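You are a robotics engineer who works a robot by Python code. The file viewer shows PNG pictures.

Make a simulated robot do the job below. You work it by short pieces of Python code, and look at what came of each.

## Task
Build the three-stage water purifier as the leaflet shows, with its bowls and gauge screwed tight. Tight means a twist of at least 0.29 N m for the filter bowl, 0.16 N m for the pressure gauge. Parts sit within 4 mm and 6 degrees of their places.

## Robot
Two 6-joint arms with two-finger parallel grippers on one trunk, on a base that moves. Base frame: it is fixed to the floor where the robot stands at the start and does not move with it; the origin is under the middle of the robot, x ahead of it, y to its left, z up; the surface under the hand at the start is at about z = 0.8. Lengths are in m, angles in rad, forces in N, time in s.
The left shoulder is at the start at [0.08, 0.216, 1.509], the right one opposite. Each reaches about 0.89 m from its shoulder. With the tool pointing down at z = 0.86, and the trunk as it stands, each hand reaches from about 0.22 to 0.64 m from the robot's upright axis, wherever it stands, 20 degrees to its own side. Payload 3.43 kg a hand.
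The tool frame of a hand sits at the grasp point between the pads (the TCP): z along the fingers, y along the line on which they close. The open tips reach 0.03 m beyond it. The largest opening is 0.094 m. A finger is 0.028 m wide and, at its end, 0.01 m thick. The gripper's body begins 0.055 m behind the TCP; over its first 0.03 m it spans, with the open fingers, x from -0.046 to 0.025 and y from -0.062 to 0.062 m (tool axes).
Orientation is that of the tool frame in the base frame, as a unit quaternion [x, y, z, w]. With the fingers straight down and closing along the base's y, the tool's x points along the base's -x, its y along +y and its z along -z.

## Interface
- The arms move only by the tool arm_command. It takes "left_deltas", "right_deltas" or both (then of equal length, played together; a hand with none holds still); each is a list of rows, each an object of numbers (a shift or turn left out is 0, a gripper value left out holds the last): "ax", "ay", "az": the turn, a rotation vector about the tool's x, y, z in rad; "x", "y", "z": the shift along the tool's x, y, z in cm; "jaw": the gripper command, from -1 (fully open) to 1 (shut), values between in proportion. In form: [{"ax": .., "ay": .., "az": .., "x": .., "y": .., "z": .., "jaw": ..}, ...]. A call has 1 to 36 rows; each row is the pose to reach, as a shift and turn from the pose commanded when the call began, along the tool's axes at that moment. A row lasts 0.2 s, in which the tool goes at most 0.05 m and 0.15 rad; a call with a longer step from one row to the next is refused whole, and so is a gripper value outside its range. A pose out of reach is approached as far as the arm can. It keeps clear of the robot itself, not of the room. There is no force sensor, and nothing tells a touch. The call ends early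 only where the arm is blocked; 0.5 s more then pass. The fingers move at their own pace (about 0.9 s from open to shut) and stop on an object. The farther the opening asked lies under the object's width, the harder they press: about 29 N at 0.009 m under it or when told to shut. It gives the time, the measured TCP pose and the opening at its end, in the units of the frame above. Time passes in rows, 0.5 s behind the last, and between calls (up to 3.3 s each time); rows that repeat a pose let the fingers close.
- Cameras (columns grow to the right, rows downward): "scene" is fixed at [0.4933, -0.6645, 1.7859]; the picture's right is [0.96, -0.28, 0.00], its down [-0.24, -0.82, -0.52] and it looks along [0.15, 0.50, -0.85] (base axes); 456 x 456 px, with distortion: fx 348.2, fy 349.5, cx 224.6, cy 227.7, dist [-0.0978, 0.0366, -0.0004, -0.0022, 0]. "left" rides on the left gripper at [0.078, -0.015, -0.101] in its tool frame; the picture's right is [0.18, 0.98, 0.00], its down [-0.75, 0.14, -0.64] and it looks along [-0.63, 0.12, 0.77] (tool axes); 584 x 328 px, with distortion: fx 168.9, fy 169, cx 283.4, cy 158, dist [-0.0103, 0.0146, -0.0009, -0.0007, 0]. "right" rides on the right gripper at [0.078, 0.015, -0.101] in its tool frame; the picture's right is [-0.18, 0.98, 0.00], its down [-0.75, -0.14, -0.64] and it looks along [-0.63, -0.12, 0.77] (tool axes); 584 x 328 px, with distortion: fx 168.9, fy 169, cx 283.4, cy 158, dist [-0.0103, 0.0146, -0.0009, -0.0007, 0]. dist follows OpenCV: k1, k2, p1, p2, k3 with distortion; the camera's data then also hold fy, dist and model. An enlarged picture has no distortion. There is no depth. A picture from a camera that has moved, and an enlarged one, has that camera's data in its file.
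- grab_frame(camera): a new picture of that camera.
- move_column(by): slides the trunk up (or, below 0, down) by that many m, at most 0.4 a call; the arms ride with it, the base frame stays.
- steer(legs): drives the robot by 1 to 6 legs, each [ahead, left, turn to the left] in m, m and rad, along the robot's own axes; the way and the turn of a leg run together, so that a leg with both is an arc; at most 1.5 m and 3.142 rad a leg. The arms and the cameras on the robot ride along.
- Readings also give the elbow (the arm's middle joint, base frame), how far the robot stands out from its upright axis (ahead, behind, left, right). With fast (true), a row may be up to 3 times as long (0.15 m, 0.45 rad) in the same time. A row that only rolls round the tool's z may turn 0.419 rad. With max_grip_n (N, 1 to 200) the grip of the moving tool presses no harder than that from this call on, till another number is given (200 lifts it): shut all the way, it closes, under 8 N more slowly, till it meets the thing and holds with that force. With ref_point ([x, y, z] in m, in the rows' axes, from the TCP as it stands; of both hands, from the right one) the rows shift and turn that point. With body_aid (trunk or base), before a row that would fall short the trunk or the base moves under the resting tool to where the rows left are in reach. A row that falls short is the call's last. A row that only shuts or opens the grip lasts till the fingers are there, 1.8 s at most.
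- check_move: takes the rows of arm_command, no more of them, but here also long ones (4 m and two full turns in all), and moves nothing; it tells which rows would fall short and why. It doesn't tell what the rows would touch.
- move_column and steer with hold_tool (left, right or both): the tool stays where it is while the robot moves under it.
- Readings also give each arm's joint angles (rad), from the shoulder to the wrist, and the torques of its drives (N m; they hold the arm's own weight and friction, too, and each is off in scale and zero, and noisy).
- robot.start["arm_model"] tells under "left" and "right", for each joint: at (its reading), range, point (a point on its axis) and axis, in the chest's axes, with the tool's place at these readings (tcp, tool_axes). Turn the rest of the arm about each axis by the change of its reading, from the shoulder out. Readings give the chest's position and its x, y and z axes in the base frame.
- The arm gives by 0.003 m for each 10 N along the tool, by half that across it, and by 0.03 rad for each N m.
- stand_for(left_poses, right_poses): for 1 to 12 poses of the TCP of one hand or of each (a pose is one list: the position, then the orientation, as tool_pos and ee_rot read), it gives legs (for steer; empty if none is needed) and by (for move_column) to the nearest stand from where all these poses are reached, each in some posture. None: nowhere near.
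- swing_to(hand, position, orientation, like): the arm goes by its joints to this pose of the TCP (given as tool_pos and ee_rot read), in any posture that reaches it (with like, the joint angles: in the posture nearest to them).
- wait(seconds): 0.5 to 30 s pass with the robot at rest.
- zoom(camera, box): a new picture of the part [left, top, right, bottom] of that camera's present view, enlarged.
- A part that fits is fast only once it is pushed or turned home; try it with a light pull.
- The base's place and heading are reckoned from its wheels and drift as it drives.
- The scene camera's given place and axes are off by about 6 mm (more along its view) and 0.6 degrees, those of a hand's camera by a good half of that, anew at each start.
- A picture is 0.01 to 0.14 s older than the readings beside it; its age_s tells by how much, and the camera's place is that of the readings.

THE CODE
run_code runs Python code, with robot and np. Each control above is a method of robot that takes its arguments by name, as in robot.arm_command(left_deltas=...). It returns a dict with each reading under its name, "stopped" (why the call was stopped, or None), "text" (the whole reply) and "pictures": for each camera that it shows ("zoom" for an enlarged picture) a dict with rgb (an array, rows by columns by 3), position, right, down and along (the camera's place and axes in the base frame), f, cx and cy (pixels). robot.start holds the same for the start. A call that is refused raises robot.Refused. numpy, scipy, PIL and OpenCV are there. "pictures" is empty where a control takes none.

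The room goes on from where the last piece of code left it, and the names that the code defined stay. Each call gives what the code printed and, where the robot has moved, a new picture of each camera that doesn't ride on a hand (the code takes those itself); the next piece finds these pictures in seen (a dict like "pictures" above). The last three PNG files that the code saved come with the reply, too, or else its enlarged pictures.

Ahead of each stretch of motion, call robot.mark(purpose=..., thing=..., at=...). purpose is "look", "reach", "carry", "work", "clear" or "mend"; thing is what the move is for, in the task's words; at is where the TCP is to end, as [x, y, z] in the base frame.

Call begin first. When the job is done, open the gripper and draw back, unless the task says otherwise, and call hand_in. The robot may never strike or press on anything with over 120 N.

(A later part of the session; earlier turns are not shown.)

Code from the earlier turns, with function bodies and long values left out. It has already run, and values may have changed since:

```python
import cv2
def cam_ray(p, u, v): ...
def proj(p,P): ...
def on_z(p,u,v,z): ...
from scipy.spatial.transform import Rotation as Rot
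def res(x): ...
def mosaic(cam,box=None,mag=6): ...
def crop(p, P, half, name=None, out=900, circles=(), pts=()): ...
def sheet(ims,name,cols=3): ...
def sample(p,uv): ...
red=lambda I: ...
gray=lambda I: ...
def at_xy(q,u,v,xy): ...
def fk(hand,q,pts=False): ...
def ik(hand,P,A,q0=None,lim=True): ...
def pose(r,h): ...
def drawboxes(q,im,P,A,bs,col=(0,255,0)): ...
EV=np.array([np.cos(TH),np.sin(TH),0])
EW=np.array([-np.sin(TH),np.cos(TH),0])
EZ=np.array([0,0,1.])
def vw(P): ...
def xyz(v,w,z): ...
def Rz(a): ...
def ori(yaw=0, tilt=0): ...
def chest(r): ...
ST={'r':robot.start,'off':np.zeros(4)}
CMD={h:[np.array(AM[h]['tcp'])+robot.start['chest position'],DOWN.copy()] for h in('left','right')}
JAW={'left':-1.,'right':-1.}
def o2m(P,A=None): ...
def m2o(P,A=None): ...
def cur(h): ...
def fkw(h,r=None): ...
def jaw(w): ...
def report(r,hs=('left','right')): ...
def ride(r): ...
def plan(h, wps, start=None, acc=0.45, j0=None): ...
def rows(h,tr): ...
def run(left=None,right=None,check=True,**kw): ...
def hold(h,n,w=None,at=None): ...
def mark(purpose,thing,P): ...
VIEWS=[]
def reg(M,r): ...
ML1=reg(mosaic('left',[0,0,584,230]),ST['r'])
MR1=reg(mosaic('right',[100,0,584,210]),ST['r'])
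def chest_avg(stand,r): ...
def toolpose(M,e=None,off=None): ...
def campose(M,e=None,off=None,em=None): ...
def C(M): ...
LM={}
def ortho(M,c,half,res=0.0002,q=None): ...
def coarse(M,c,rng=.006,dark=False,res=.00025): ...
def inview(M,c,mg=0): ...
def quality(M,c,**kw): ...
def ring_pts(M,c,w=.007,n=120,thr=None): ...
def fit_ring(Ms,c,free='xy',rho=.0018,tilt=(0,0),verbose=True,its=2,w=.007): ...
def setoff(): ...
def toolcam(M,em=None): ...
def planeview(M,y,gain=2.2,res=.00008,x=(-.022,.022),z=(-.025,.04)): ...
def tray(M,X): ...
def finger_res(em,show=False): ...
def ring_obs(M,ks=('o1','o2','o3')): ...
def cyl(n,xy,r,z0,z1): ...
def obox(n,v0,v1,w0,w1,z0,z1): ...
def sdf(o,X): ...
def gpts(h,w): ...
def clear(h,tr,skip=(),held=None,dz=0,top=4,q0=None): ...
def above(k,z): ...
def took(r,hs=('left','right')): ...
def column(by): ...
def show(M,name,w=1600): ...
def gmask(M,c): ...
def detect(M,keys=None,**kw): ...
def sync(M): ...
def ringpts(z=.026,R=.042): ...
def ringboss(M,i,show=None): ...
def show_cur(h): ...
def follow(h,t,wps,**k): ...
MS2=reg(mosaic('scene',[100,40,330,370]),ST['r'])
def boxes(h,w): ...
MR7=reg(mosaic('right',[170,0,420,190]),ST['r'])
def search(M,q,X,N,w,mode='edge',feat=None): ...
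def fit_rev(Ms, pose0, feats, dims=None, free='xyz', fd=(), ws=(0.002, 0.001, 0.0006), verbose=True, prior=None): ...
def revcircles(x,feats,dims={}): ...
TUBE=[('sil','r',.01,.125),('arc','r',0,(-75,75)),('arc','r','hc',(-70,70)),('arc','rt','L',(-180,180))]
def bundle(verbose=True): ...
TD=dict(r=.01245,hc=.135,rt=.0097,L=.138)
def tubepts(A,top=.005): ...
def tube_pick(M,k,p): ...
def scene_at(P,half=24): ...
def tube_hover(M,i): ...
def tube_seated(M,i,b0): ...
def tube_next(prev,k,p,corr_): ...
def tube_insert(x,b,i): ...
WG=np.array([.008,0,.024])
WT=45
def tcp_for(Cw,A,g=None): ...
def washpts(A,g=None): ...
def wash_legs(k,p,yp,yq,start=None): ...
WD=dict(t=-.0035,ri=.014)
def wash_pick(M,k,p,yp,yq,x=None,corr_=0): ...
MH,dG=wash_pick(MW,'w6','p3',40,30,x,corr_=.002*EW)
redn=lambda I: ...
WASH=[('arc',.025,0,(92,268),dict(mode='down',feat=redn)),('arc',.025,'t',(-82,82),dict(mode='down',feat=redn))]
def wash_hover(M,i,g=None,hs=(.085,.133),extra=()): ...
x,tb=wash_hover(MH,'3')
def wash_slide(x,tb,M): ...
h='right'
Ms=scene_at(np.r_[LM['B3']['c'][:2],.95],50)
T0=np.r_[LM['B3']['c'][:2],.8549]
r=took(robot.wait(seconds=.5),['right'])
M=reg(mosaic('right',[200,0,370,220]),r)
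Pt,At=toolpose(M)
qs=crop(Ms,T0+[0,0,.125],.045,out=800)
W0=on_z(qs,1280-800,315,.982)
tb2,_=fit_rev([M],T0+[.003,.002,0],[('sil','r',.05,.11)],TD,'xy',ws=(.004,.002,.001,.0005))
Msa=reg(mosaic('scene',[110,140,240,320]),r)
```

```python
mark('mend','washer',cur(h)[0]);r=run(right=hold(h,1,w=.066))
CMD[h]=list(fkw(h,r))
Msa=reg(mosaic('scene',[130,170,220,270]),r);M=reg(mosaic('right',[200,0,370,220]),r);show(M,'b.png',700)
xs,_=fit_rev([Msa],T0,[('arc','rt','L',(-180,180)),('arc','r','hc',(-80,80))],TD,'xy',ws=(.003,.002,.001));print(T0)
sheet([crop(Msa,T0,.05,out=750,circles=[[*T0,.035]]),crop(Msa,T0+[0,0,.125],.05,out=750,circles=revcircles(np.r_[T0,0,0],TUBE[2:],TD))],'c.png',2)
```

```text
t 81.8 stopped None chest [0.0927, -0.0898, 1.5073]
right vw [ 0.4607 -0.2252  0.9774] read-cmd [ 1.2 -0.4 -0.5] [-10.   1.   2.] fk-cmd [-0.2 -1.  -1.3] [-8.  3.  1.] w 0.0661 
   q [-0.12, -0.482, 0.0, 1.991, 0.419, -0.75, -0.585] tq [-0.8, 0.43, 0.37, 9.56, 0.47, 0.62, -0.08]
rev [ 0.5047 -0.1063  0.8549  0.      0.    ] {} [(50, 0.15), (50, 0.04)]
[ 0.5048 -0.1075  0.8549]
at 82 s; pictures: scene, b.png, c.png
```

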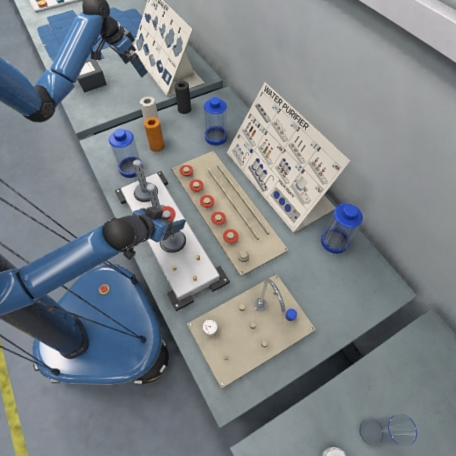

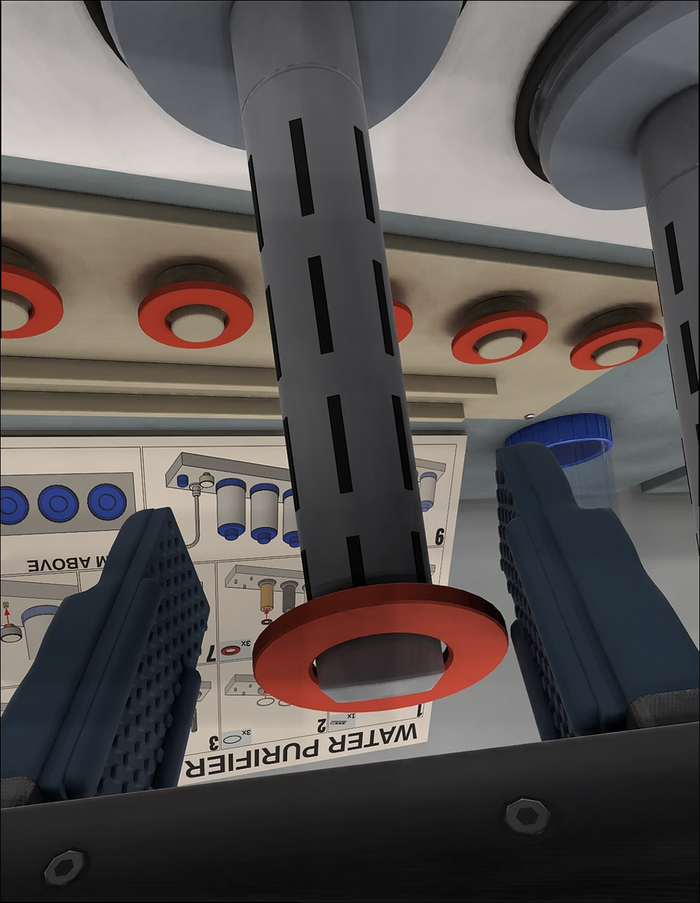

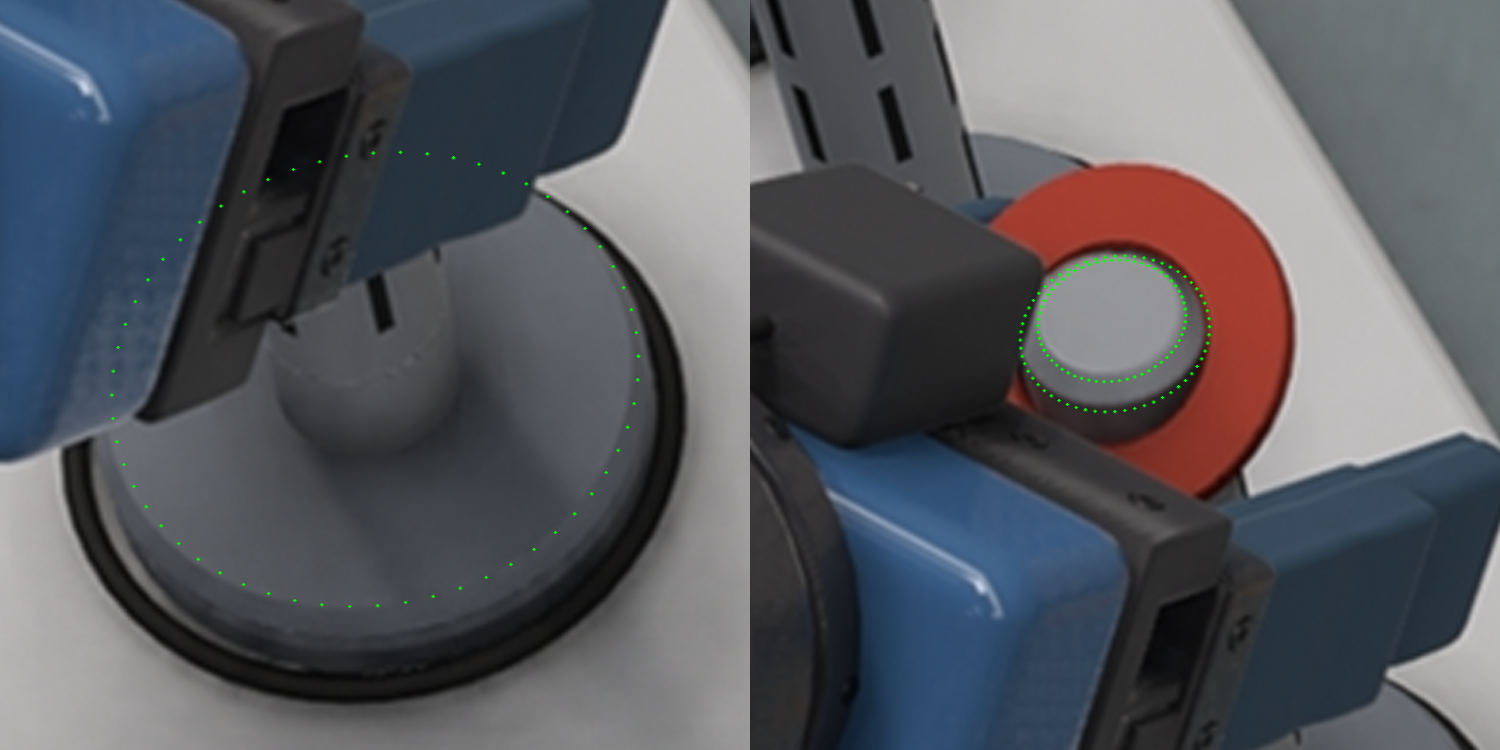

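```python
Pt,At=toolpose(M);f=np.r_[At[:2,2],0];f/=np.linalg.norm(f);lat=np.cross(EZ,f)
tb2,_=fit_rev([M],T0,[('sil','r',.02,.11)],TD,'xy',ws=(.004,.002,.001,.0005))
tb2,_=fit_rev([M],tb2,[('sil','r',.02,.11),('arc','r','hc',(-70,70))],TD,'xyzab',ws=(.002,.001,.0005))
rv=-.33*lat
yh,_=fit_rev([M],np.r_[tb2[:2],.981,rv[:2]],[('arc',.025,0,(92,135),WASH[0][4]),('arc',.025,0,(225,268),WASH[0][4]),WASH[1]],WD,'xyzab',ws=(.004,.003,.002,.001))
nrm=Rot.from_rotvec([*yh[3:],0]).as_matrix()[:,2];print('tilt deg',np.degrees(np.arccos(nrm[2])),'high side f,lat',-nrm@f,-nrm@lat,'centre off',(yh[:3]-tb2[:3])*1e3)
im=crop(M,yh[:3],.04,out=900)
for hh,rr in((0,.025),(-.0035,.025),(0,.014)):
    a=np.linspace(0,6.28,60);X=yh[:3]+np.c_[rr*np.cos(a),rr*np.sin(a),hh+0*a]@Rot.from_rotvec([*yh[3:],0]).as_matrix().T
    for u in proj(im,X): cv2.circle(im['im'],tuple(np.round(u).astype(int)),1,(0,255,0),-1)
sheet([im],'d.png',1)
```

```text
rev [ 0.5027 -0.1075  0.8549  0.      0.    ] {} [(49, 0.07)]
rev [ 0.503  -0.1075  0.8549  0.001  -0.0054] {} [(49, 0.03), (48, 0.03)]
rev [ 0.5036 -0.1064  0.9864  0.2663 -0.3285] {} [(50, 0.03), (50, 0.02), (49, 0.09)]
tilt deg 24.231420916091032 high side f,lat 0.4099444612540573 -0.019817246392795564 centre off [  0.5901   1.1217 131.4596]
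at 82 s; pictures: d.png
```

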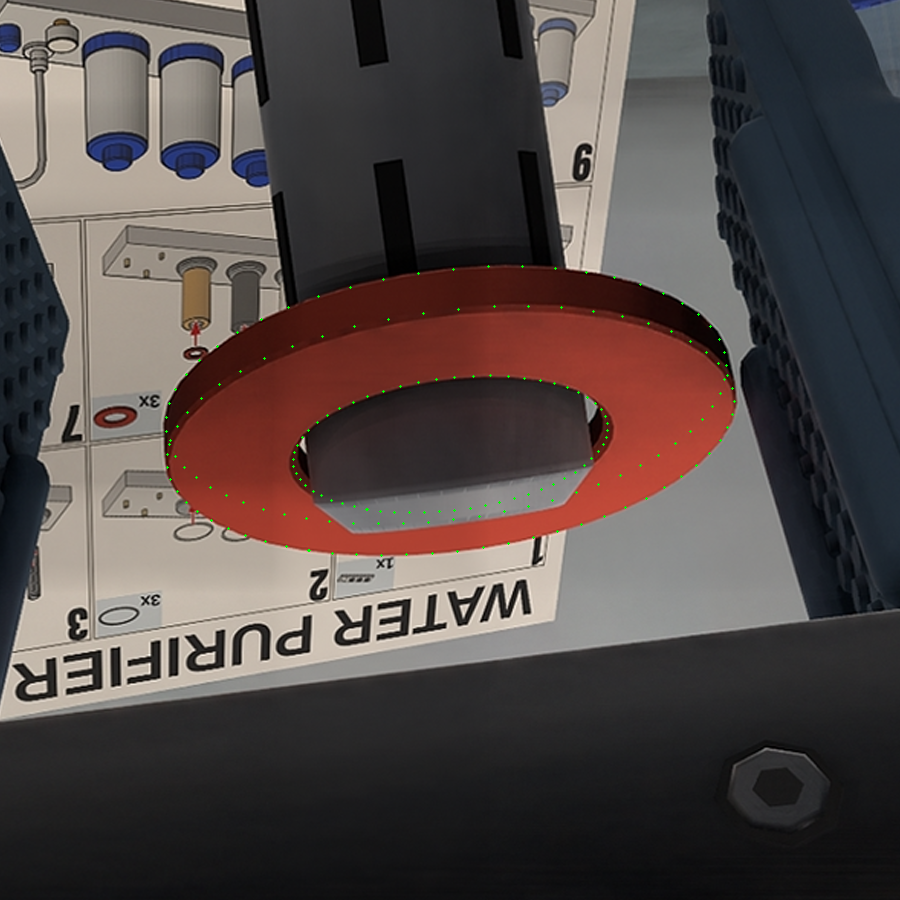

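```python
TD2=dict(TD)
tj,d=fit_rev([M,Msa],tb2,[('sil','r',.06,.11,dict(cam='right')),('arc','r','hc',(-70,70)),('arc','rt','L',(-180,180),dict(cam='scene'))],TD,'xyz',('r','rt'),ws=(.002,.001,.0005))
WF=[('arc','R',0,(92,135),dict(cam='right')),('arc','R',0,(225,268),dict(cam='right')),('arc','R','t',(-82,82),dict(cam='right')),('arc','R',0,(50,210),dict(cam='scene'))]
wj,d=fit_rev([M,Msa],yh,WF,dict(R=.025,t=-.0035),'xyzab',('R',),ws=(.003,.002,.001,.0005))
print('washer-tube fwd,lat',(wj[:3]-tj[:3])@f*1e3,(wj[:3]-tj[:3])@lat*1e3,'z',wj[2]-tj[2]-.138)
# radii from the holders, with landmark-fixed views
for k in('w5','w4'):
    fit_rev([MS2,MR1,ML1],np.r_[LM[k]['c'][:2],.8243],[('arc','R',0,(92,268)),('arc','R','t',(-80,80))],dict(R=.025,t=-.0035),'xyz',('R','t'),ws=(.002,.001,.0005))
# the hover before the slide, again with both cameras' own edges
xh,d=fit_rev([MH],x,[('arc','R',0,(95,265)),('arc','R','t',(-82,82))],dict(R=.025,t=-.0035),'xyzab',ws=(.001,.0005))
fit_rev([MH],tb,[('sil','r',.119,.133),('arc','r','hc',(-70,70))],TD,'xyz',ws=(.001,.0005))
```

```text
rev [ 0.5052 -0.1059  0.855   0.001  -0.0054] {'r': 0.01269, 'rt': 0.00971} [(47, 0.08), (47, 0.03), (50, 0.08), (50, 0.07)]
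rev [ 0.5033 -0.1066  0.9864  0.2654 -0.329 ] {'R': 0.02501} [(50, 0.03), (50, 0.02), (49, 0.04), (37, 0.09)]
washer-tube fwd,lat -1.8432883935590134 0.7274164603504996 z -0.006586582025562837
rev [ 0.6849 -0.133   0.8243  0.      0.    ] {'R': 0.02495, 't': -0.00312} [(50, 0.03), (50, 0.05), (50, 0.06), (50, 0.05), (50, 0.03), (50, 0.02)]
rev [ 0.6671 -0.0551  0.8243  0.      0.    ] {'R': 0.02497, 't': -0.00307} [(50, 0.04), (50, 0.05), (50, 0.05), (50, 0.03), (50, 0.03), (50, 0.03)]
rev [ 0.5065 -0.1071  1.0062 -0.0095 -0.0201] {} [(50, 0.04), (45, 0.02)]
rev [ 0.5042 -0.1081  0.8548  0.      0.    ] {} [(47, 0.04), (50, 0.01)]
at 82 s; pictures: none, as the robot has not moved
```

```python
TD['r']=.01268;WD['t']=-.0031
Pc,A=cur(h);cor_=Pt+At@[.014,0,.03];tgt=np.r_[wj[:2],0]+.0135*f+.0004*lat
Pu=Pc+above(tgt,1.001)-cor_
t=plan(h,[dict(P=above(Pc,Pu[2]-.008),v=.08,b=.008),dict(P=Pu,v=.06)]);t+=hold(h,1,w=.027,at=t[-1])
t+=follow(h,t,[dict(P=Pu-[0,0,.017],v=.02)]);clear(h,t)
mark('mend','washer',t[-1][0]);r=run(right=t)
Msa=reg(mosaic('scene',[130,170,220,270]),r);M=reg(mosaic('right',[200,0,370,180]),r);show(M,'b.png',700)
sheet([crop(Msa,T0,.05,out=750,circles=[[*T0,.035]]),crop(Msa,T0+[0,0,.125],.05,out=750,circles=revcircles(np.r_[T0,0,0],TUBE[2:],TD))],'c.png',2)
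```

```text
right 11 rows; ik err 0.0000 q4min 2.02 q6max 0.89 q7 -0.57 -0.44 ['tube3:-0mm finger@10', 'tube2:49mm finger@4', 'boss3:100mm finger@0', 'boss2:107mm finger@0']
t 86.4 stopped None chest [0.0926, -0.0898, 1.5073]
right vw [ 0.4657 -0.2161  1.0136] read-cmd [ 0.9 -0.9  0.2] [ 7. -3. -0.] fk-cmd [ 0.5 -0.1  0.3] [ 8. -3. -0.] w 0.0277 
   q [-0.164, -0.476, 0.0, 2.103, 0.344, -0.838, -0.469] tq [-0.94, 1.23, 0.37, 9.4, 0.41, 0.71, -0.08]
at 86 s; pictures: scene, b.png, c.png
```

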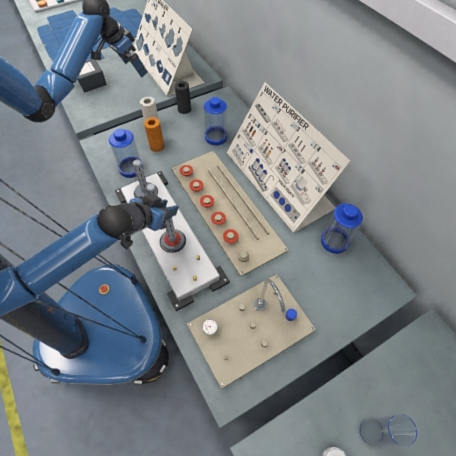

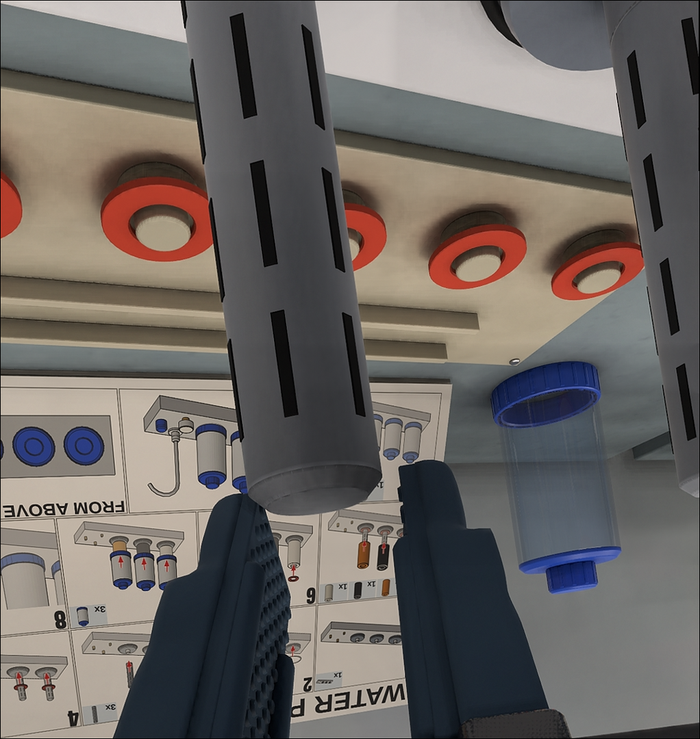

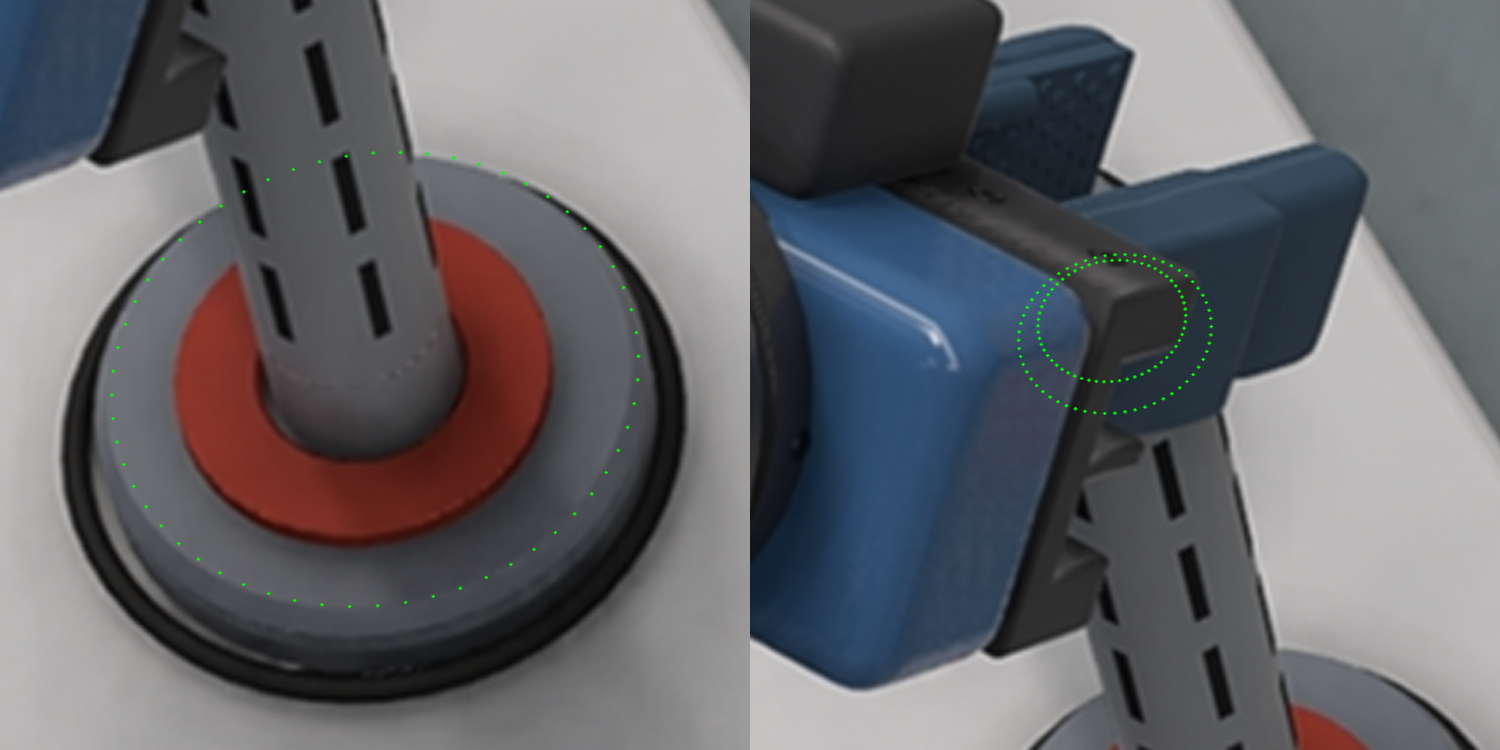

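```python
Pt,At=toolpose(M);tb2,_=fit_rev([M],T0,[('sil','r',.085,.133),('arc','r','hc',(-70,70))],TD,'xyz',ws=(.004,.002,.001,.0005))
Pc,A=cur(h);G_=Pc+(tb2[:3]+[0,0,.127]-At@[0,0,.018]-Pt);print((G_-Pc)*1e3)
t=plan(h,[dict(P=G_,v=.04,w=.038)]);t+=hold(h,1,w=0,at=t[-1]);t+=[(G_-[0,0,.002],A,1)]*2
mark('mend','centre tube',G_);r1=run(right=t)
r2=run(right=[(G_,A,1),(G_+[0,0,.0028],A,1)])
print('elbow torque push/pull',r1['right_joint torques'][3],r2['right_joint torques'][3])
Msa=scene_at(T0);sheet([crop(Msa,T0,.05,out=750)],'c.png',1)
```

```text
rev [ 0.5043 -0.1071  0.8543  0.      0.    ] {} [(49, 0.05), (50, 0.02)]
[ -9.5536 -10.2118 -21.4966]
t 89.6 stopped None chest [0.092, -0.0899, 1.5074]
right vw [ 0.4541 -0.2239  0.9901] read-cmd [2.5 1.3 3. ] [10. -2.  2.] fk-cmd [0.1 0.6 2.2] [ 8. -1.  1.] w 0.0237 
   q [-0.133, -0.504, 0.0, 2.051, 0.401, -0.777, -0.55] tq [-0.88, -0.94, 0.49, 6.48, 0.06, 0.29, -0.17]
t 90.6 stopped None chest [0.0926, -0.0903, 1.5074]
right vw [ 0.4541 -0.2239  0.9949] read-cmd [2.4 1.6 2.2] [10. -2.  2.] fk-cmd [1.3 0.3 2.2] [ 9. -2.  1.] w 0.0237 
   q [-0.131, -0.504, 0.0, 2.066, 0.398, -0.791, -0.545] tq [-0.41, 0.35, 0.39, 9.08, 0.32, 0.82, -0.13]
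elbow torque push/pull 6.48 9.08
at 91 s; pictures: scene, c.png
```

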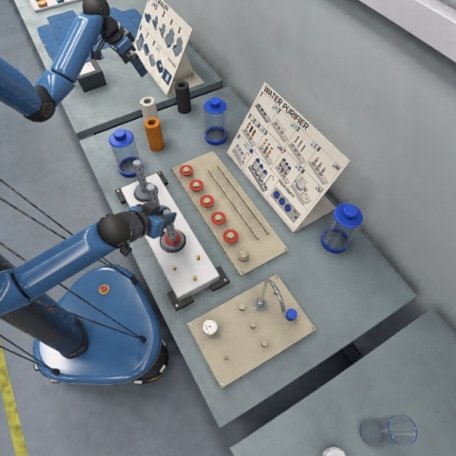

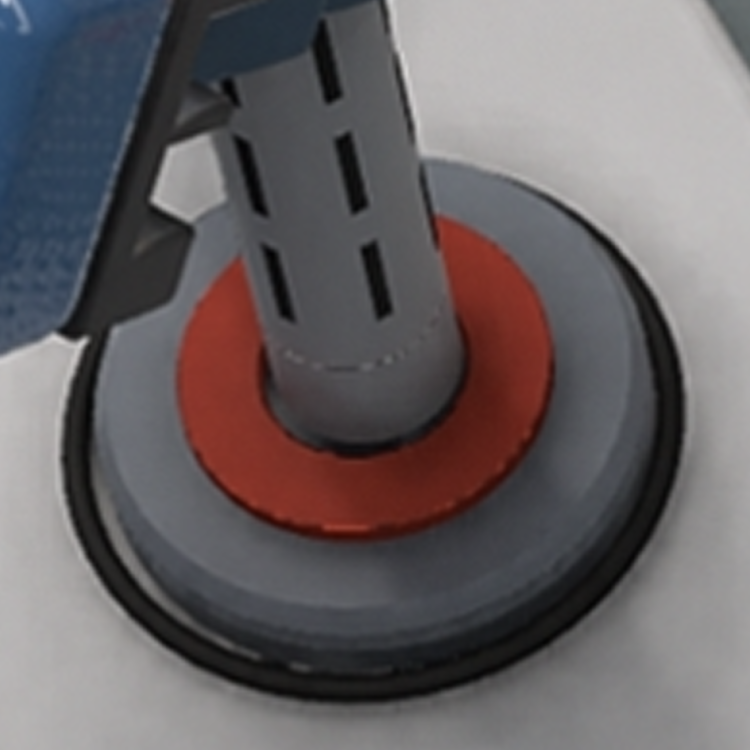

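```python
r=ST['r'];Msb=reg(mosaic('scene',[130,170,220,270]),r);M=reg(mosaic('right',[200,0,370,180]),r);Pt,At=toolpose(M)
bs,_=fit_rev([Msb],T0,[('arc',.035,0,(-60,130))],{},'xy',ws=(.002,.001,.0006))
ws_,_=fit_rev([Msb],bs[:3]+[0,0,.0031],[('arc',.025,0,(95,140),WASH[0][4]),('arc',.025,0,(220,265),WASH[0][4]),WASH[1]],WD,'xy',ws=(.003,.002,.001))
TD['r0']=.0125
tj,_=fit_rev([M,Msb],np.r_[bs[:2],.858],[('sil','r',.06,.118,dict(cam='right')),('arc','r','hc',(-70,70),dict(cam='right')),('sil','r',.02,.06,dict(cam='scene')),('arc','r0',0,(-70,70),dict(cam='scene'))],TD,'xyzab',ws=(.003,.002,.001,.0005))
th,_=fit_rev([M],tj,[('sil','r',.04,.118),('arc','r','hc',(-70,70))],TD,'xyzab',ws=(.002,.001,.0005))
print('foot-boss',(tj[:3]-bs[:3])*1e3,'washer-boss',(ws_[:3]-bs[:3])*1e3)
sheet([crop(Msb,T0+[0,0,.02],.06,out=750,circles=[[*bs[:3],.035],[*tj[:3],.0125]]),crop(M,T0+[0,0,.09],.07,out=750)],'c.png',2)
```

```text
rev [ 0.5039 -0.1076  0.8549  0.      0.    ] {} [(48, 0.04)]
rev [ 0.5037 -0.1081  0.858   0.      0.    ] {} [(50, 0.04), (50, 0.03), (50, 0.4)]
rev [ 0.5043 -0.107   0.8577 -0.0027  0.0068] {} [(46, 0.05), (48, 0.08), (42, 0.04), (46, 0.02)]
rev [ 0.5096 -0.1028  0.8593  0.0474 -0.0573] {} [(44, 0.08), (47, 0.09)]
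foot-boss [0.4238 0.5974 2.7733] washer-boss [-0.1915 -0.519   3.1   ]
at 91 s; pictures: c.png
```

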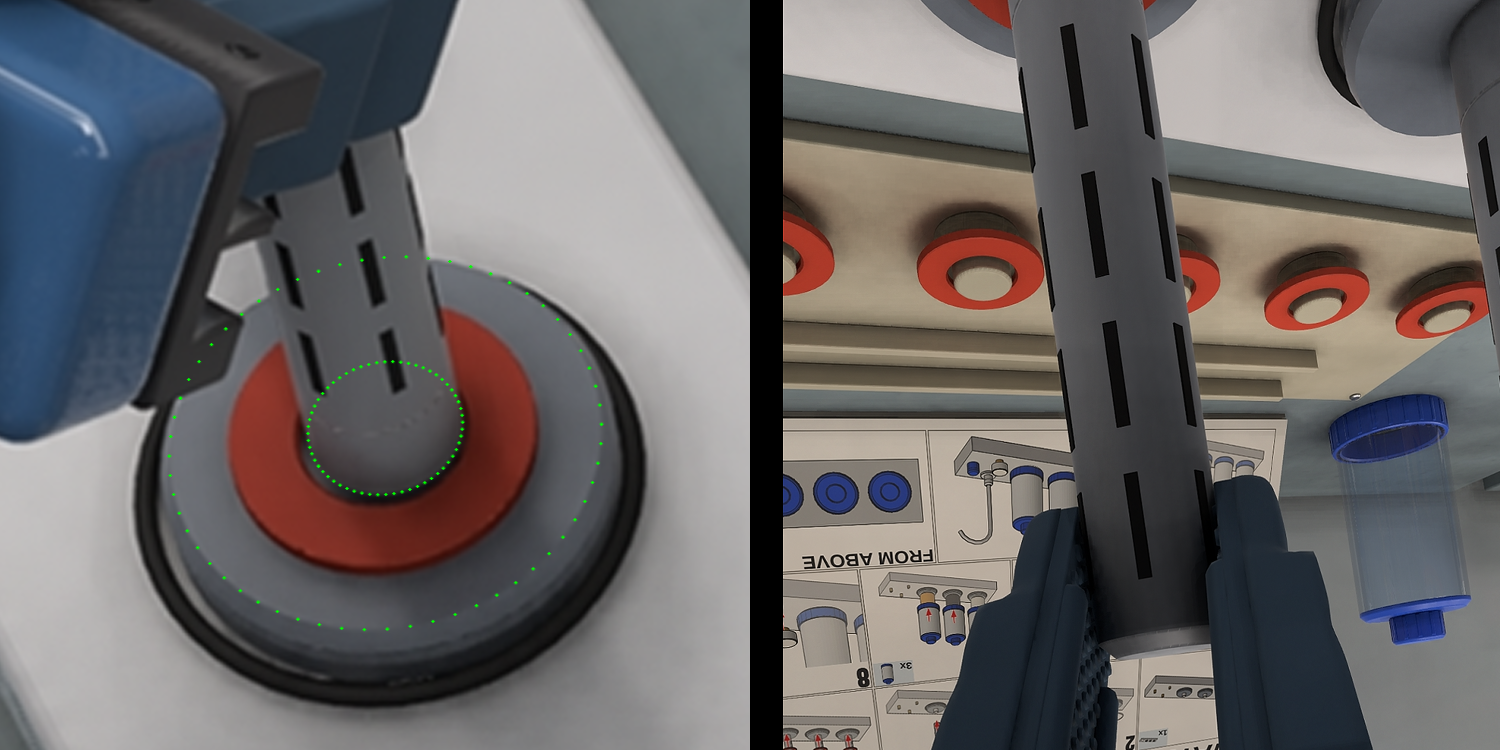

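```python
Pc,A=cur(h);d=np.array([-.0005,-.0007,0]);H_=Pc+d-[0,0,.0028]
t=plan(h,[dict(P=H_+[0,0,.019],v=.04)]);t+=follow(h,t,[dict(P=H_-[0,0,.0015],v=.03)]);t+=hold(h,1,at=t[-1])
mark('mend','centre tube',H_);r1=run(right=t)
r2=run(right=[(H_+[0,0,.0005],A,1),(H_+[0,0,.0025],A,1)])
print('elbow torque push/pull',r1['right_joint torques'][3],r2['right_joint torques'][3])
Msa=scene_at(T0);sheet([crop(Msa,T0,.05,out=750)],'c.png',1)
```

```text
t 92.4 stopped None chest [0.0923, -0.0896, 1.5073]
right vw [ 0.4534 -0.2245  0.9906] read-cmd [1.4 1.1 2.5] [10. -2.  2.] fk-cmd [1.  1.4 1.8] [10. -1.  1.] w 0.0237 
   q [-0.131, -0.504, 0.0, 2.051, 0.405, -0.777, -0.553] tq [-1.1, -0.11, 0.43, 8.37, -0.21, 0.25, -0.13]
t 93.1 stopped None chest [0.0951, -0.0894, 1.5082]
right vw [ 0.4534 -0.2245  0.9946] read-cmd [ 1.4  1.1 -1.4] [ 4.  1. -3.] fk-cmd [ 2.5  1.2 -0.5] [ 5.  1. -0.] w 0.0237 
   q [-0.134, -0.506, 0.0, 2.058, 0.394, -0.782, -0.543] tq [-1.21, 1.03, 0.41, 12.42, 0.3, 1.29, -0.15]
elbow torque push/pull 8.37 12.42
at 93 s; pictures: scene, c.png
```

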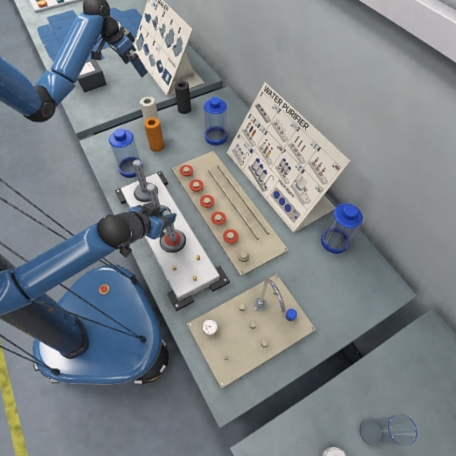

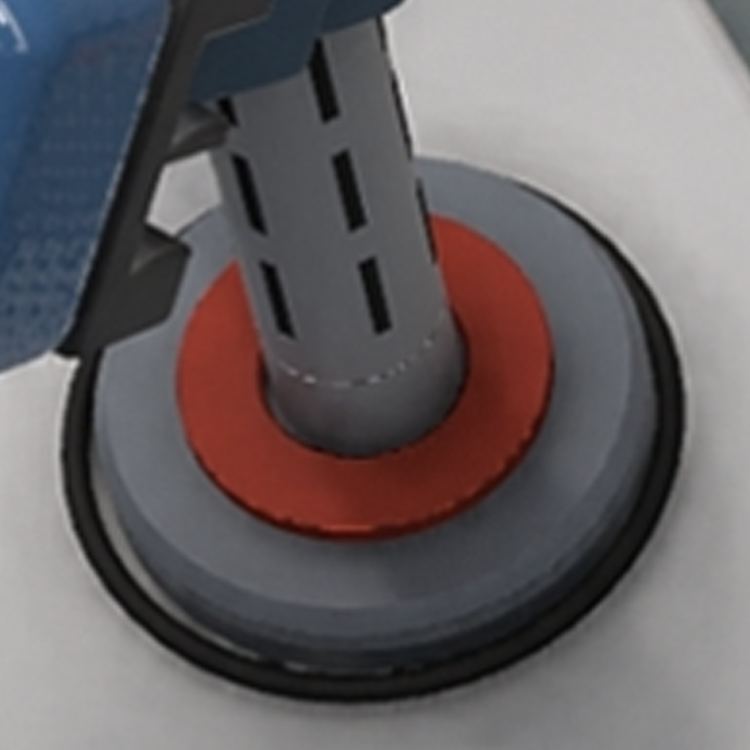

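```python
CMD[h]=[CMD[h][0]+np.array([.001,.003,.002]),Rot.from_rotvec([.007,-.003,0]).as_matrix()@CMD[h][1]]
MSHIFT=np.array([-.0009,-.0001,0])
def wash_legs(k,p,yp,yq,start=None):
    A1=ori(yp,WT);A2=ori(yq,WT);Cw=above(k,.823);Cp=above(p,.999)+MSHIFT;f=-np.r_[A1[:2,2],0]/np.linalg.norm(A1[:2,2])
    hov=tcp_for(Cw+.012*f+[0,0,.028],A1);mid=(Cw+Cp)/2+.02*EV
    carry=[dict(P=tcp_for(Cw+[0,0,.014],A1),v=.06,b=.004),dict(P=tcp_for(Cw+[0,0,.12],A1),b=.06),dict(P=tcp_for(above(mid,1.025),ori((yp+yq)/2,WT)),A=ori((yp+yq)/2,WT),b=.05),dict(P=tcp_for(above(Cp,1.014),A2),A=A2,b=.006),dict(P=tcp_for(Cp,A2),v=.05)]
    return A1,A2,Cw,Cp,hov,carry
def to_washer(k,p,yp,yq,first=None):
    h='right';A1,A2,Cw,Cp,hov,carry=wash_legs(k,p,yp,yq);P,A=cur(h);hov=hov+dG
    t=hold(h,1,w=.064) if first is None else first
    t+=follow(h,t,[dict(P=above(P,1.035),v=.12,b=.015),dict(P=above(P*.45+hov*.55+.02*EV,1.025),A=ori((30+yp)/2+8,WT),b=.06),dict(P=above(hov,.94),A=A1,b=.05),dict(P=hov,v=.12)]);clear(h,t,top=5)
    mark('reach','washer',hov);r=run(right=t)
    return reg(mosaic('right',[220,60,350,160]),ST['r'])
MW=to_washer('w5','p2',65,30)
x,_=fit_rev([MW],np.r_[LM['w5']['c'][:2],.8243],WASH,WD,'xyz',ws=(.005,.003,.0015,.0008));print(LM['w5']['c'])
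sheet([crop(MW,x[:3],.04,out=700,circles=revcircles(x,WASH,WD))],'a.png',1)
Mst=reg(mosaic('scene',[120,145,190,225]),ST['r']);TS={}
for i in'123': TS[i],_=fit_rev([Mst],np.r_[LM['B'+i]['c'][:2],.8549]+MSHIFT,[('arc','rt','L',(-180,180)),('arc','r','hc',(-80,80))],TD,'xy',ws=(.002,.001,.0006));print((TS[i][:2]-LM['B'+i]['c'][:2])*1e3)
show(Mst,'b.png',700)
```

```text
right 15 rows; ik err 0.0000 q4min 0.81 q6max 1.40 q7 -1.76 -0.49 ['tube3:12mm finger@5', 'w5:19mm finger@14', 'w5peg:26mm finger@14', 'board2:31mm finger@14', 'tap:34mm forearm@14']
t 97.0 stopped None chest [0.0939, -0.0904, 1.5082]
right vw [ 0.629  -0.3015  0.873 ] read-cmd [ 1.3 -3.8 -1.2] [-7. -1.  3.] fk-cmd [ 1.7 -4.   0.5] [-6. -4.  3.] w 0.0637 
   q [0.267, 0.347, 0.0, 0.812, 0.855, -1.164, -1.763] tq [-1.26, 12.72, 0.47, 7.71, 0.75, -0.25, 0.0]
rev [ 0.6847 -0.1344  0.8255  0.      0.    ] {} [(50, 0.06), (50, 0.12)]
[ 0.6848 -0.133   0.828   0.011 ]
rev [0.4547 0.1068 0.8549 0.     0.    ] {} [(50, 0.07), (50, 0.03)]
[-1.0164 -0.1119]
rev [ 0.4794 -0.0001  0.8549  0.      0.    ] {} [(50, 0.06), (50, 0.05)]
[-0.9003  0.2295]
rev [ 0.5038 -0.1073  0.8549  0.      0.    ] {} [(49, 0.11), (50, 0.06)]
[-0.9893  0.193 ]
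at 97 s; pictures: scene, a.png, b.png
```

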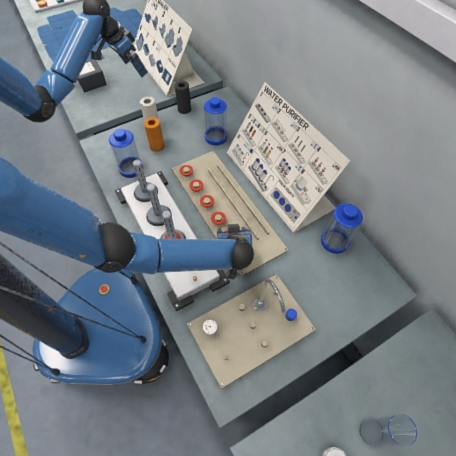

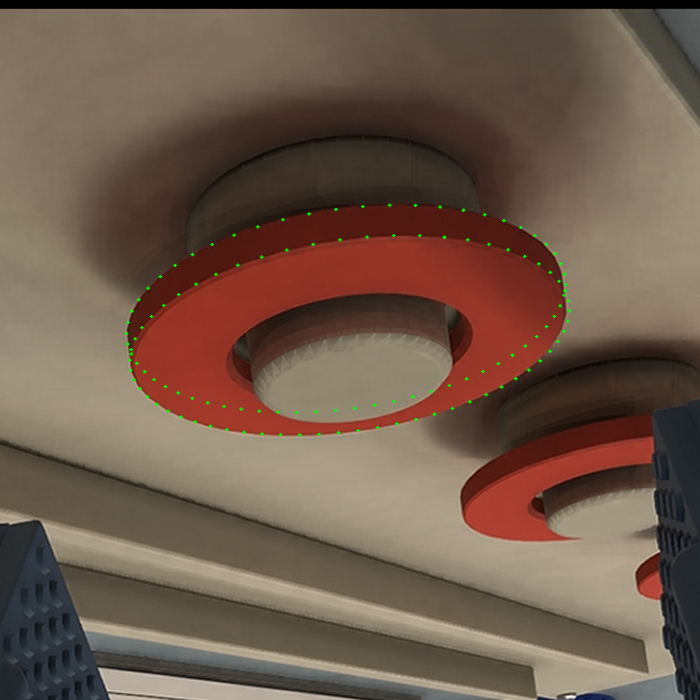

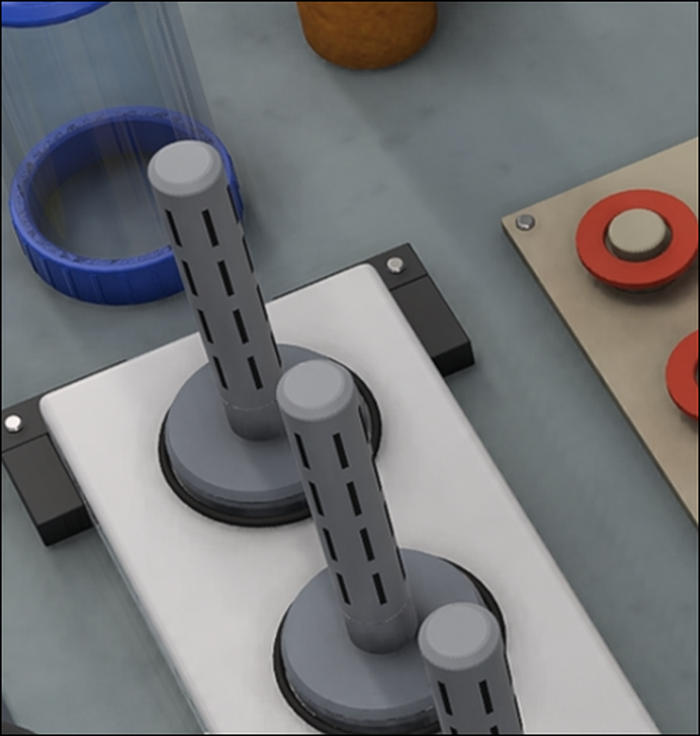

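```python
for k in('B1','B2','B3','bg','bc','bf'): LM[k]['gone']=True
MH,dG=wash_pick(MW,'w5','p2',65,30,x,corr_=.002*EW)
def wash_hover(M,i,g=None,hs=(.085,.133)):
    Pt,At=toolpose(M);g=WG if g is None else g;Ms=scene_at(Pt+At@g)
    x,_=fit_rev([M],Pt+At@g+[0,0,.0015],WASH,WD,'xyzab',ws=(.005,.003,.0015,.0008))
    tb,_=fit_rev([M],TS[i],[('sil','r',*hs)],TD,'xy',ws=(.004,.002,.001,.0005))
    tb,_=fit_rev([M],tb,[('sil','r',*hs),('arc','r','hc',(-70,70))],TD,'xyz',ws=(.002,.001,.0005))
    print('washer in tool',At.T@(x[:3]-[0,0,.0015]-Pt),'tilt',x[3:]*1e3);print('HAND tube top - washer top (v,w,z) mm',vw(tb[:3]+[0,0,.138]-x[:3])*1e3)
    gap=x[2]-tb[2]-.138
    xs,_=fit_rev([Ms],np.r_[x[:2]+TS[i][:2]-tb[:2],.8549+.138+gap,x[3:]],[('arc',.025,0,(-180,180),WASH[0][4])],WD,'xy',ws=(.002,.001,.0005));print('SCENE tube - washer',vw(TS[i][:3]-xs[:3])[:2]*1e3)
    sheet([crop(M,x[:3],.04,out=750,circles=revcircles(x,WASH,WD)+revcircles(tb,TUBE[2:],TD)),crop(Ms,x[:3],.045,out=750,circles=revcircles(xs,WASH[:1],WD)+revcircles(TS[i],TUBE[2:3],TD))],'a.png',2)
    return x,tb,xs
x,tb,xs=wash_hover(MH,'2')
```

```text
vs nominal [-1.5543  2.0703  0.3815]
right 15 rows; ik err 0.0000 q4min 0.64 q6max 1.37 q7 -1.84 0.15 ['tube2:11mm held@14', 'manifold:20mm camera@0', 'w4:28mm held@0', 'w6peg:39mm finger@0']
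t 100.5 stopped None chest [0.0938, -0.0904, 1.5082]
right vw [ 0.6316 -0.2914  0.846 ] read-cmd [-0.8 -3.  -1. ] [-6.  0.  4.] fk-cmd [ 1.2 -3.2  0.8] [-6. -3.  3.] w 0.0488 
   q [0.241, 0.438, 0.0, 0.559, 0.923, -1.044, -1.887] tq [-1.03, 13.93, 0.44, 6.68, 0.78, -0.27, -0.06]
t 103.9 stopped None chest [0.0937, -0.0904, 1.5082]
right vw [ 0.4572 -0.1118  1.0216] read-cmd [-1.7 -2.9 -1. ] [-5.  3.  5.] fk-cmd [-1.3 -3.6 -0.9] [-7.  5.  6.] w 0.0488 
   q [-0.637, -0.36, 0.0, 2.08, -0.096, -0.948, 0.133] tq [-0.66, 2.67, 0.47, 9.53, 0.05, 0.74, -0.08]
rev [ 0.4777 -0.0013  0.9996  0.0261  0.0146] {} [(50, 0.04), (50, 0.05)]
rev [0.4799 0.0006 0.8549 0.     0.    ] {} [(47, 0.02)]
rev [0.4799 0.0006 0.8556 0.     0.    ] {} [(48, 0.02), (41, 0.13)]
washer in tool [0.0075 0.     0.0241] tilt [26.0557 14.5935]
HAND tube top - washer top (v,w,z) mm [ 2.6197  1.3072 -6.0273]
rev [0.4785 0.0004 0.9989 0.0261 0.0146] {} [(33, 0.06)]
SCENE tube - washer [ 0.7771 -0.648 ]
at 104 s; pictures: scene, a.png
```

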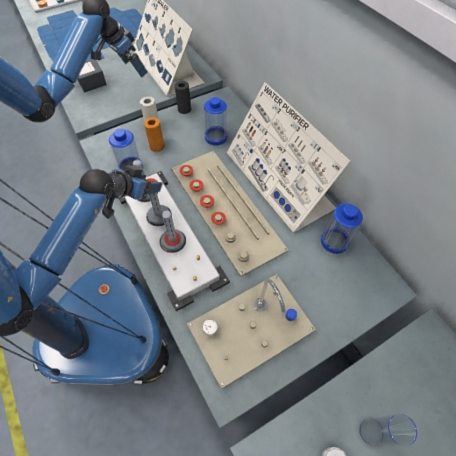

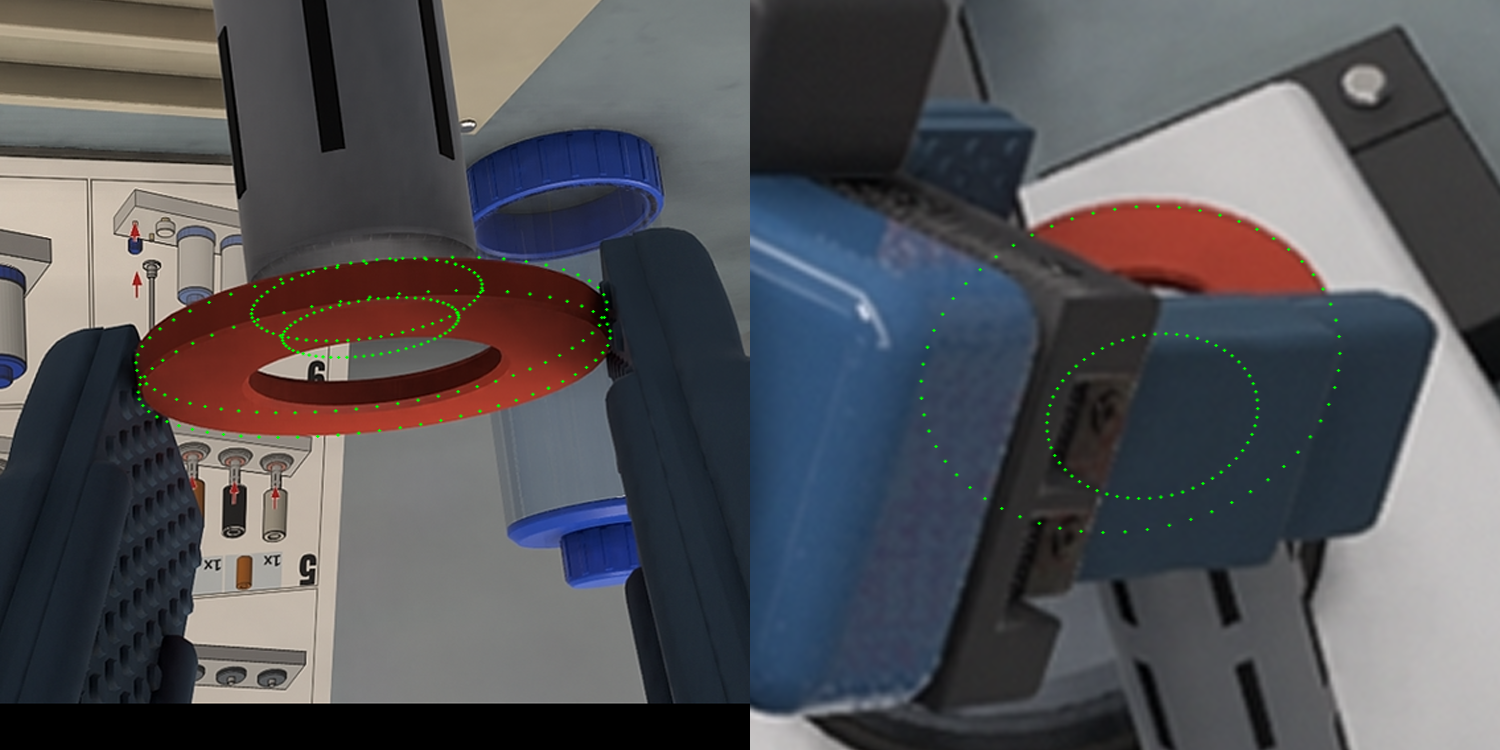

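```python
def sil_profile(M,x,hs):
    q=C(M);o=q['position'];ax=EZ;e1=(o-x[:3])*[1,1,0];D=np.linalg.norm(e1);e1/=D;e2=np.cross(ax,e1);out=[]
    for hh in hs:
        row=[]
        for s in(1,-1):
            al=np.arccos(.0125/D);N=np.tile(np.cos(al)*e1+s*np.sin(al)*e2,(9,1));X=x[:3]+np.outer(hh+np.linspace(-.001,.001,9),ax)+.0126*N
            uv=search(M,q,X,N,.0008)
            if len(uv)==0: row.append(np.nan);continue
            d=cam_ray(q,uv[:,0],uv[:,1]);n=np.cross(d,ax);row.append(np.median(abs(n@(x[:3]-o))/np.linalg.norm(n,axis=1))*1e3)
        out.append(row)
    return np.array(out)
hs=np.arange(.07,.134,.004);print(np.c_[hs*1e3,sil_profile(MH,tb,hs)].round(2).T)
Mw=[v for v in VIEWS if v['cam']=='right' and v['r']['t']==81.8][0]
hs2=np.arange(.01,.115,.006);print(np.c_[hs2*1e3,sil_profile(Mw,np.r_[.5052,-.1059,.855],hs2)].round(2).T)
print(np.c_[hs2*1e3,sil_profile(MR7,np.r_[.6461,-.3672,.8094],hs2)].round(2).T)
tb3,_=fit_rev([MH],np.r_[tb[:2],tb[2]-.0024],[('sil','r',.12,.132),('arc','r','hc',(-60,60))],dict(TD,r=.0125),'xyz',ws=(.0012,.0008,.0005));print(vw(tb3[:3]+[0,0,.138]-x[:3])*1e3)
```

```text
[[ 70.    74.    78.    82.    86.    90.    94.    98.   102.   106.   110.   114.   118.   122.   126.   130.  ]
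 [ 12.72  12.68  12.6   12.6   12.64  12.64  12.68  12.68  12.48  12.68  12.64  12.68  12.68  12.72  12.68  12.72]
 [ 12.72  12.64  12.68  12.68  12.68  12.64  12.64  12.68  12.68  12.68  12.68  12.68  12.6   12.76  12.72  12.8 ]]
[[ 10.    16.    22.    28.    34.    40.    46.    52.    58.    64.    70.    76.    82.    88.    94.   100.   106.   112.  ]
 [ 12.72  12.72  12.68  12.64  12.6   12.6   12.56  12.48  12.52  12.52  12.48  12.56  12.44  12.44  12.4   12.4   12.4   12.36]
 [ 12.88  12.88  12.96  12.88  12.88  12.8   12.96  12.88  13.    12.96  12.92  12.8   11.84  12.96  13.2   13.    13.    13.  ]]
[[ 10.    16.    22.    28.    34.    40.    46.    52.    58.    64.    70.    76.    82.    88.    94.   100.   106.   112.  ]
 [ 12.76  12.76  12.72  12.72  12.68  12.6   12.52  12.52  12.56  12.92  12.52  12.88  12.6   12.48  12.8   12.44  12.52  12.4 ]
 [ 12.2   12.2   12.28  12.12  12.12  12.12  12.16  12.32  12.6   12.6   12.6   12.64  12.64  12.68  12.68  12.68  12.62  12.68]]
rev [ 0.4781 -0.0007  0.8537  0.      0.    ] {} [(49, 0.03), (49, 0.03)]
[ 0.5641  0.3984 -7.9263]
at 104 s; pictures: none, as the robot has not moved
```

```python
TD['r']=.01258
def wash_enter(d,gap,depth=.012):
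    h='right';P,A=cur(h);d=np.r_[d[:2],0]
    t=plan(h,[dict(P=P+d+[0,0,-.002],v=.02,b=.0015),dict(P=P+d+[0,0,-(gap+depth)],v=.025)])
    mark('carry','washer',t[-1][0]);r=run(right=t)
    M=reg(mosaic('right',[220,60,350,160]),r);Pt,At=toolpose(M)
    y,_=fit_rev([M],Pt+At@WG+[0,0,.0015],[('arc',.025,0,(92,135),WASH[0][4]),('arc',.025,0,(225,268),WASH[0][4]),WASH[1]],WD,'xyzab',ws=(.004,.002,.001))
    print('washer in tool',At.T@(y[:3]-[0,0,.0015]-Pt),'tilt',y[3:]*1e3);return M,y
f=np.r_[cur(h)[1][:2,2],0];f/=np.linalg.norm(f)
M,y=wash_enter(.00165*f,.0082)
tb3,_=fit_rev([M],np.r_[tb[:2],tb[2]-.0024],[('sil','r',.08,.11)],TD,'xy',ws=(.003,.0012,.0008,.0005));print(vw(tb3[:3]-y[:3])*1e3)
sheet([crop(M,y[:3],.04,out=900)],'a.png',1)
```

```text
t 105.2 stopped None chest [0.0937, -0.0903, 1.5082]
right vw [ 0.4586 -0.111   1.0014] read-cmd [-1.1 -1.3 -1.8] [-5.  3.  5.] fk-cmd [-0.9 -2.9 -0.8] [-7.  3.  6.] w 0.0488 
   q [-0.637, -0.354, 0.0, 2.012, -0.101, -0.885, 0.14] tq [-1.17, 2.69, 0.31, 9.73, -0.02, 0.72, -0.05]
rev [0.4793 0.0005 0.9794 0.0235 0.0164] {} [(50, 0.03), (50, 0.02), (50, 0.09)]
washer in tool [ 0.0075 -0.      0.0242] tilt [23.5115 16.3868]
rev [0.4793 0.0005 0.8531 0.     0.    ] {} [(49, 0.02)]
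[  -0.0266   -0.0223 -126.2342]
at 105 s; pictures: scene, a.png
```

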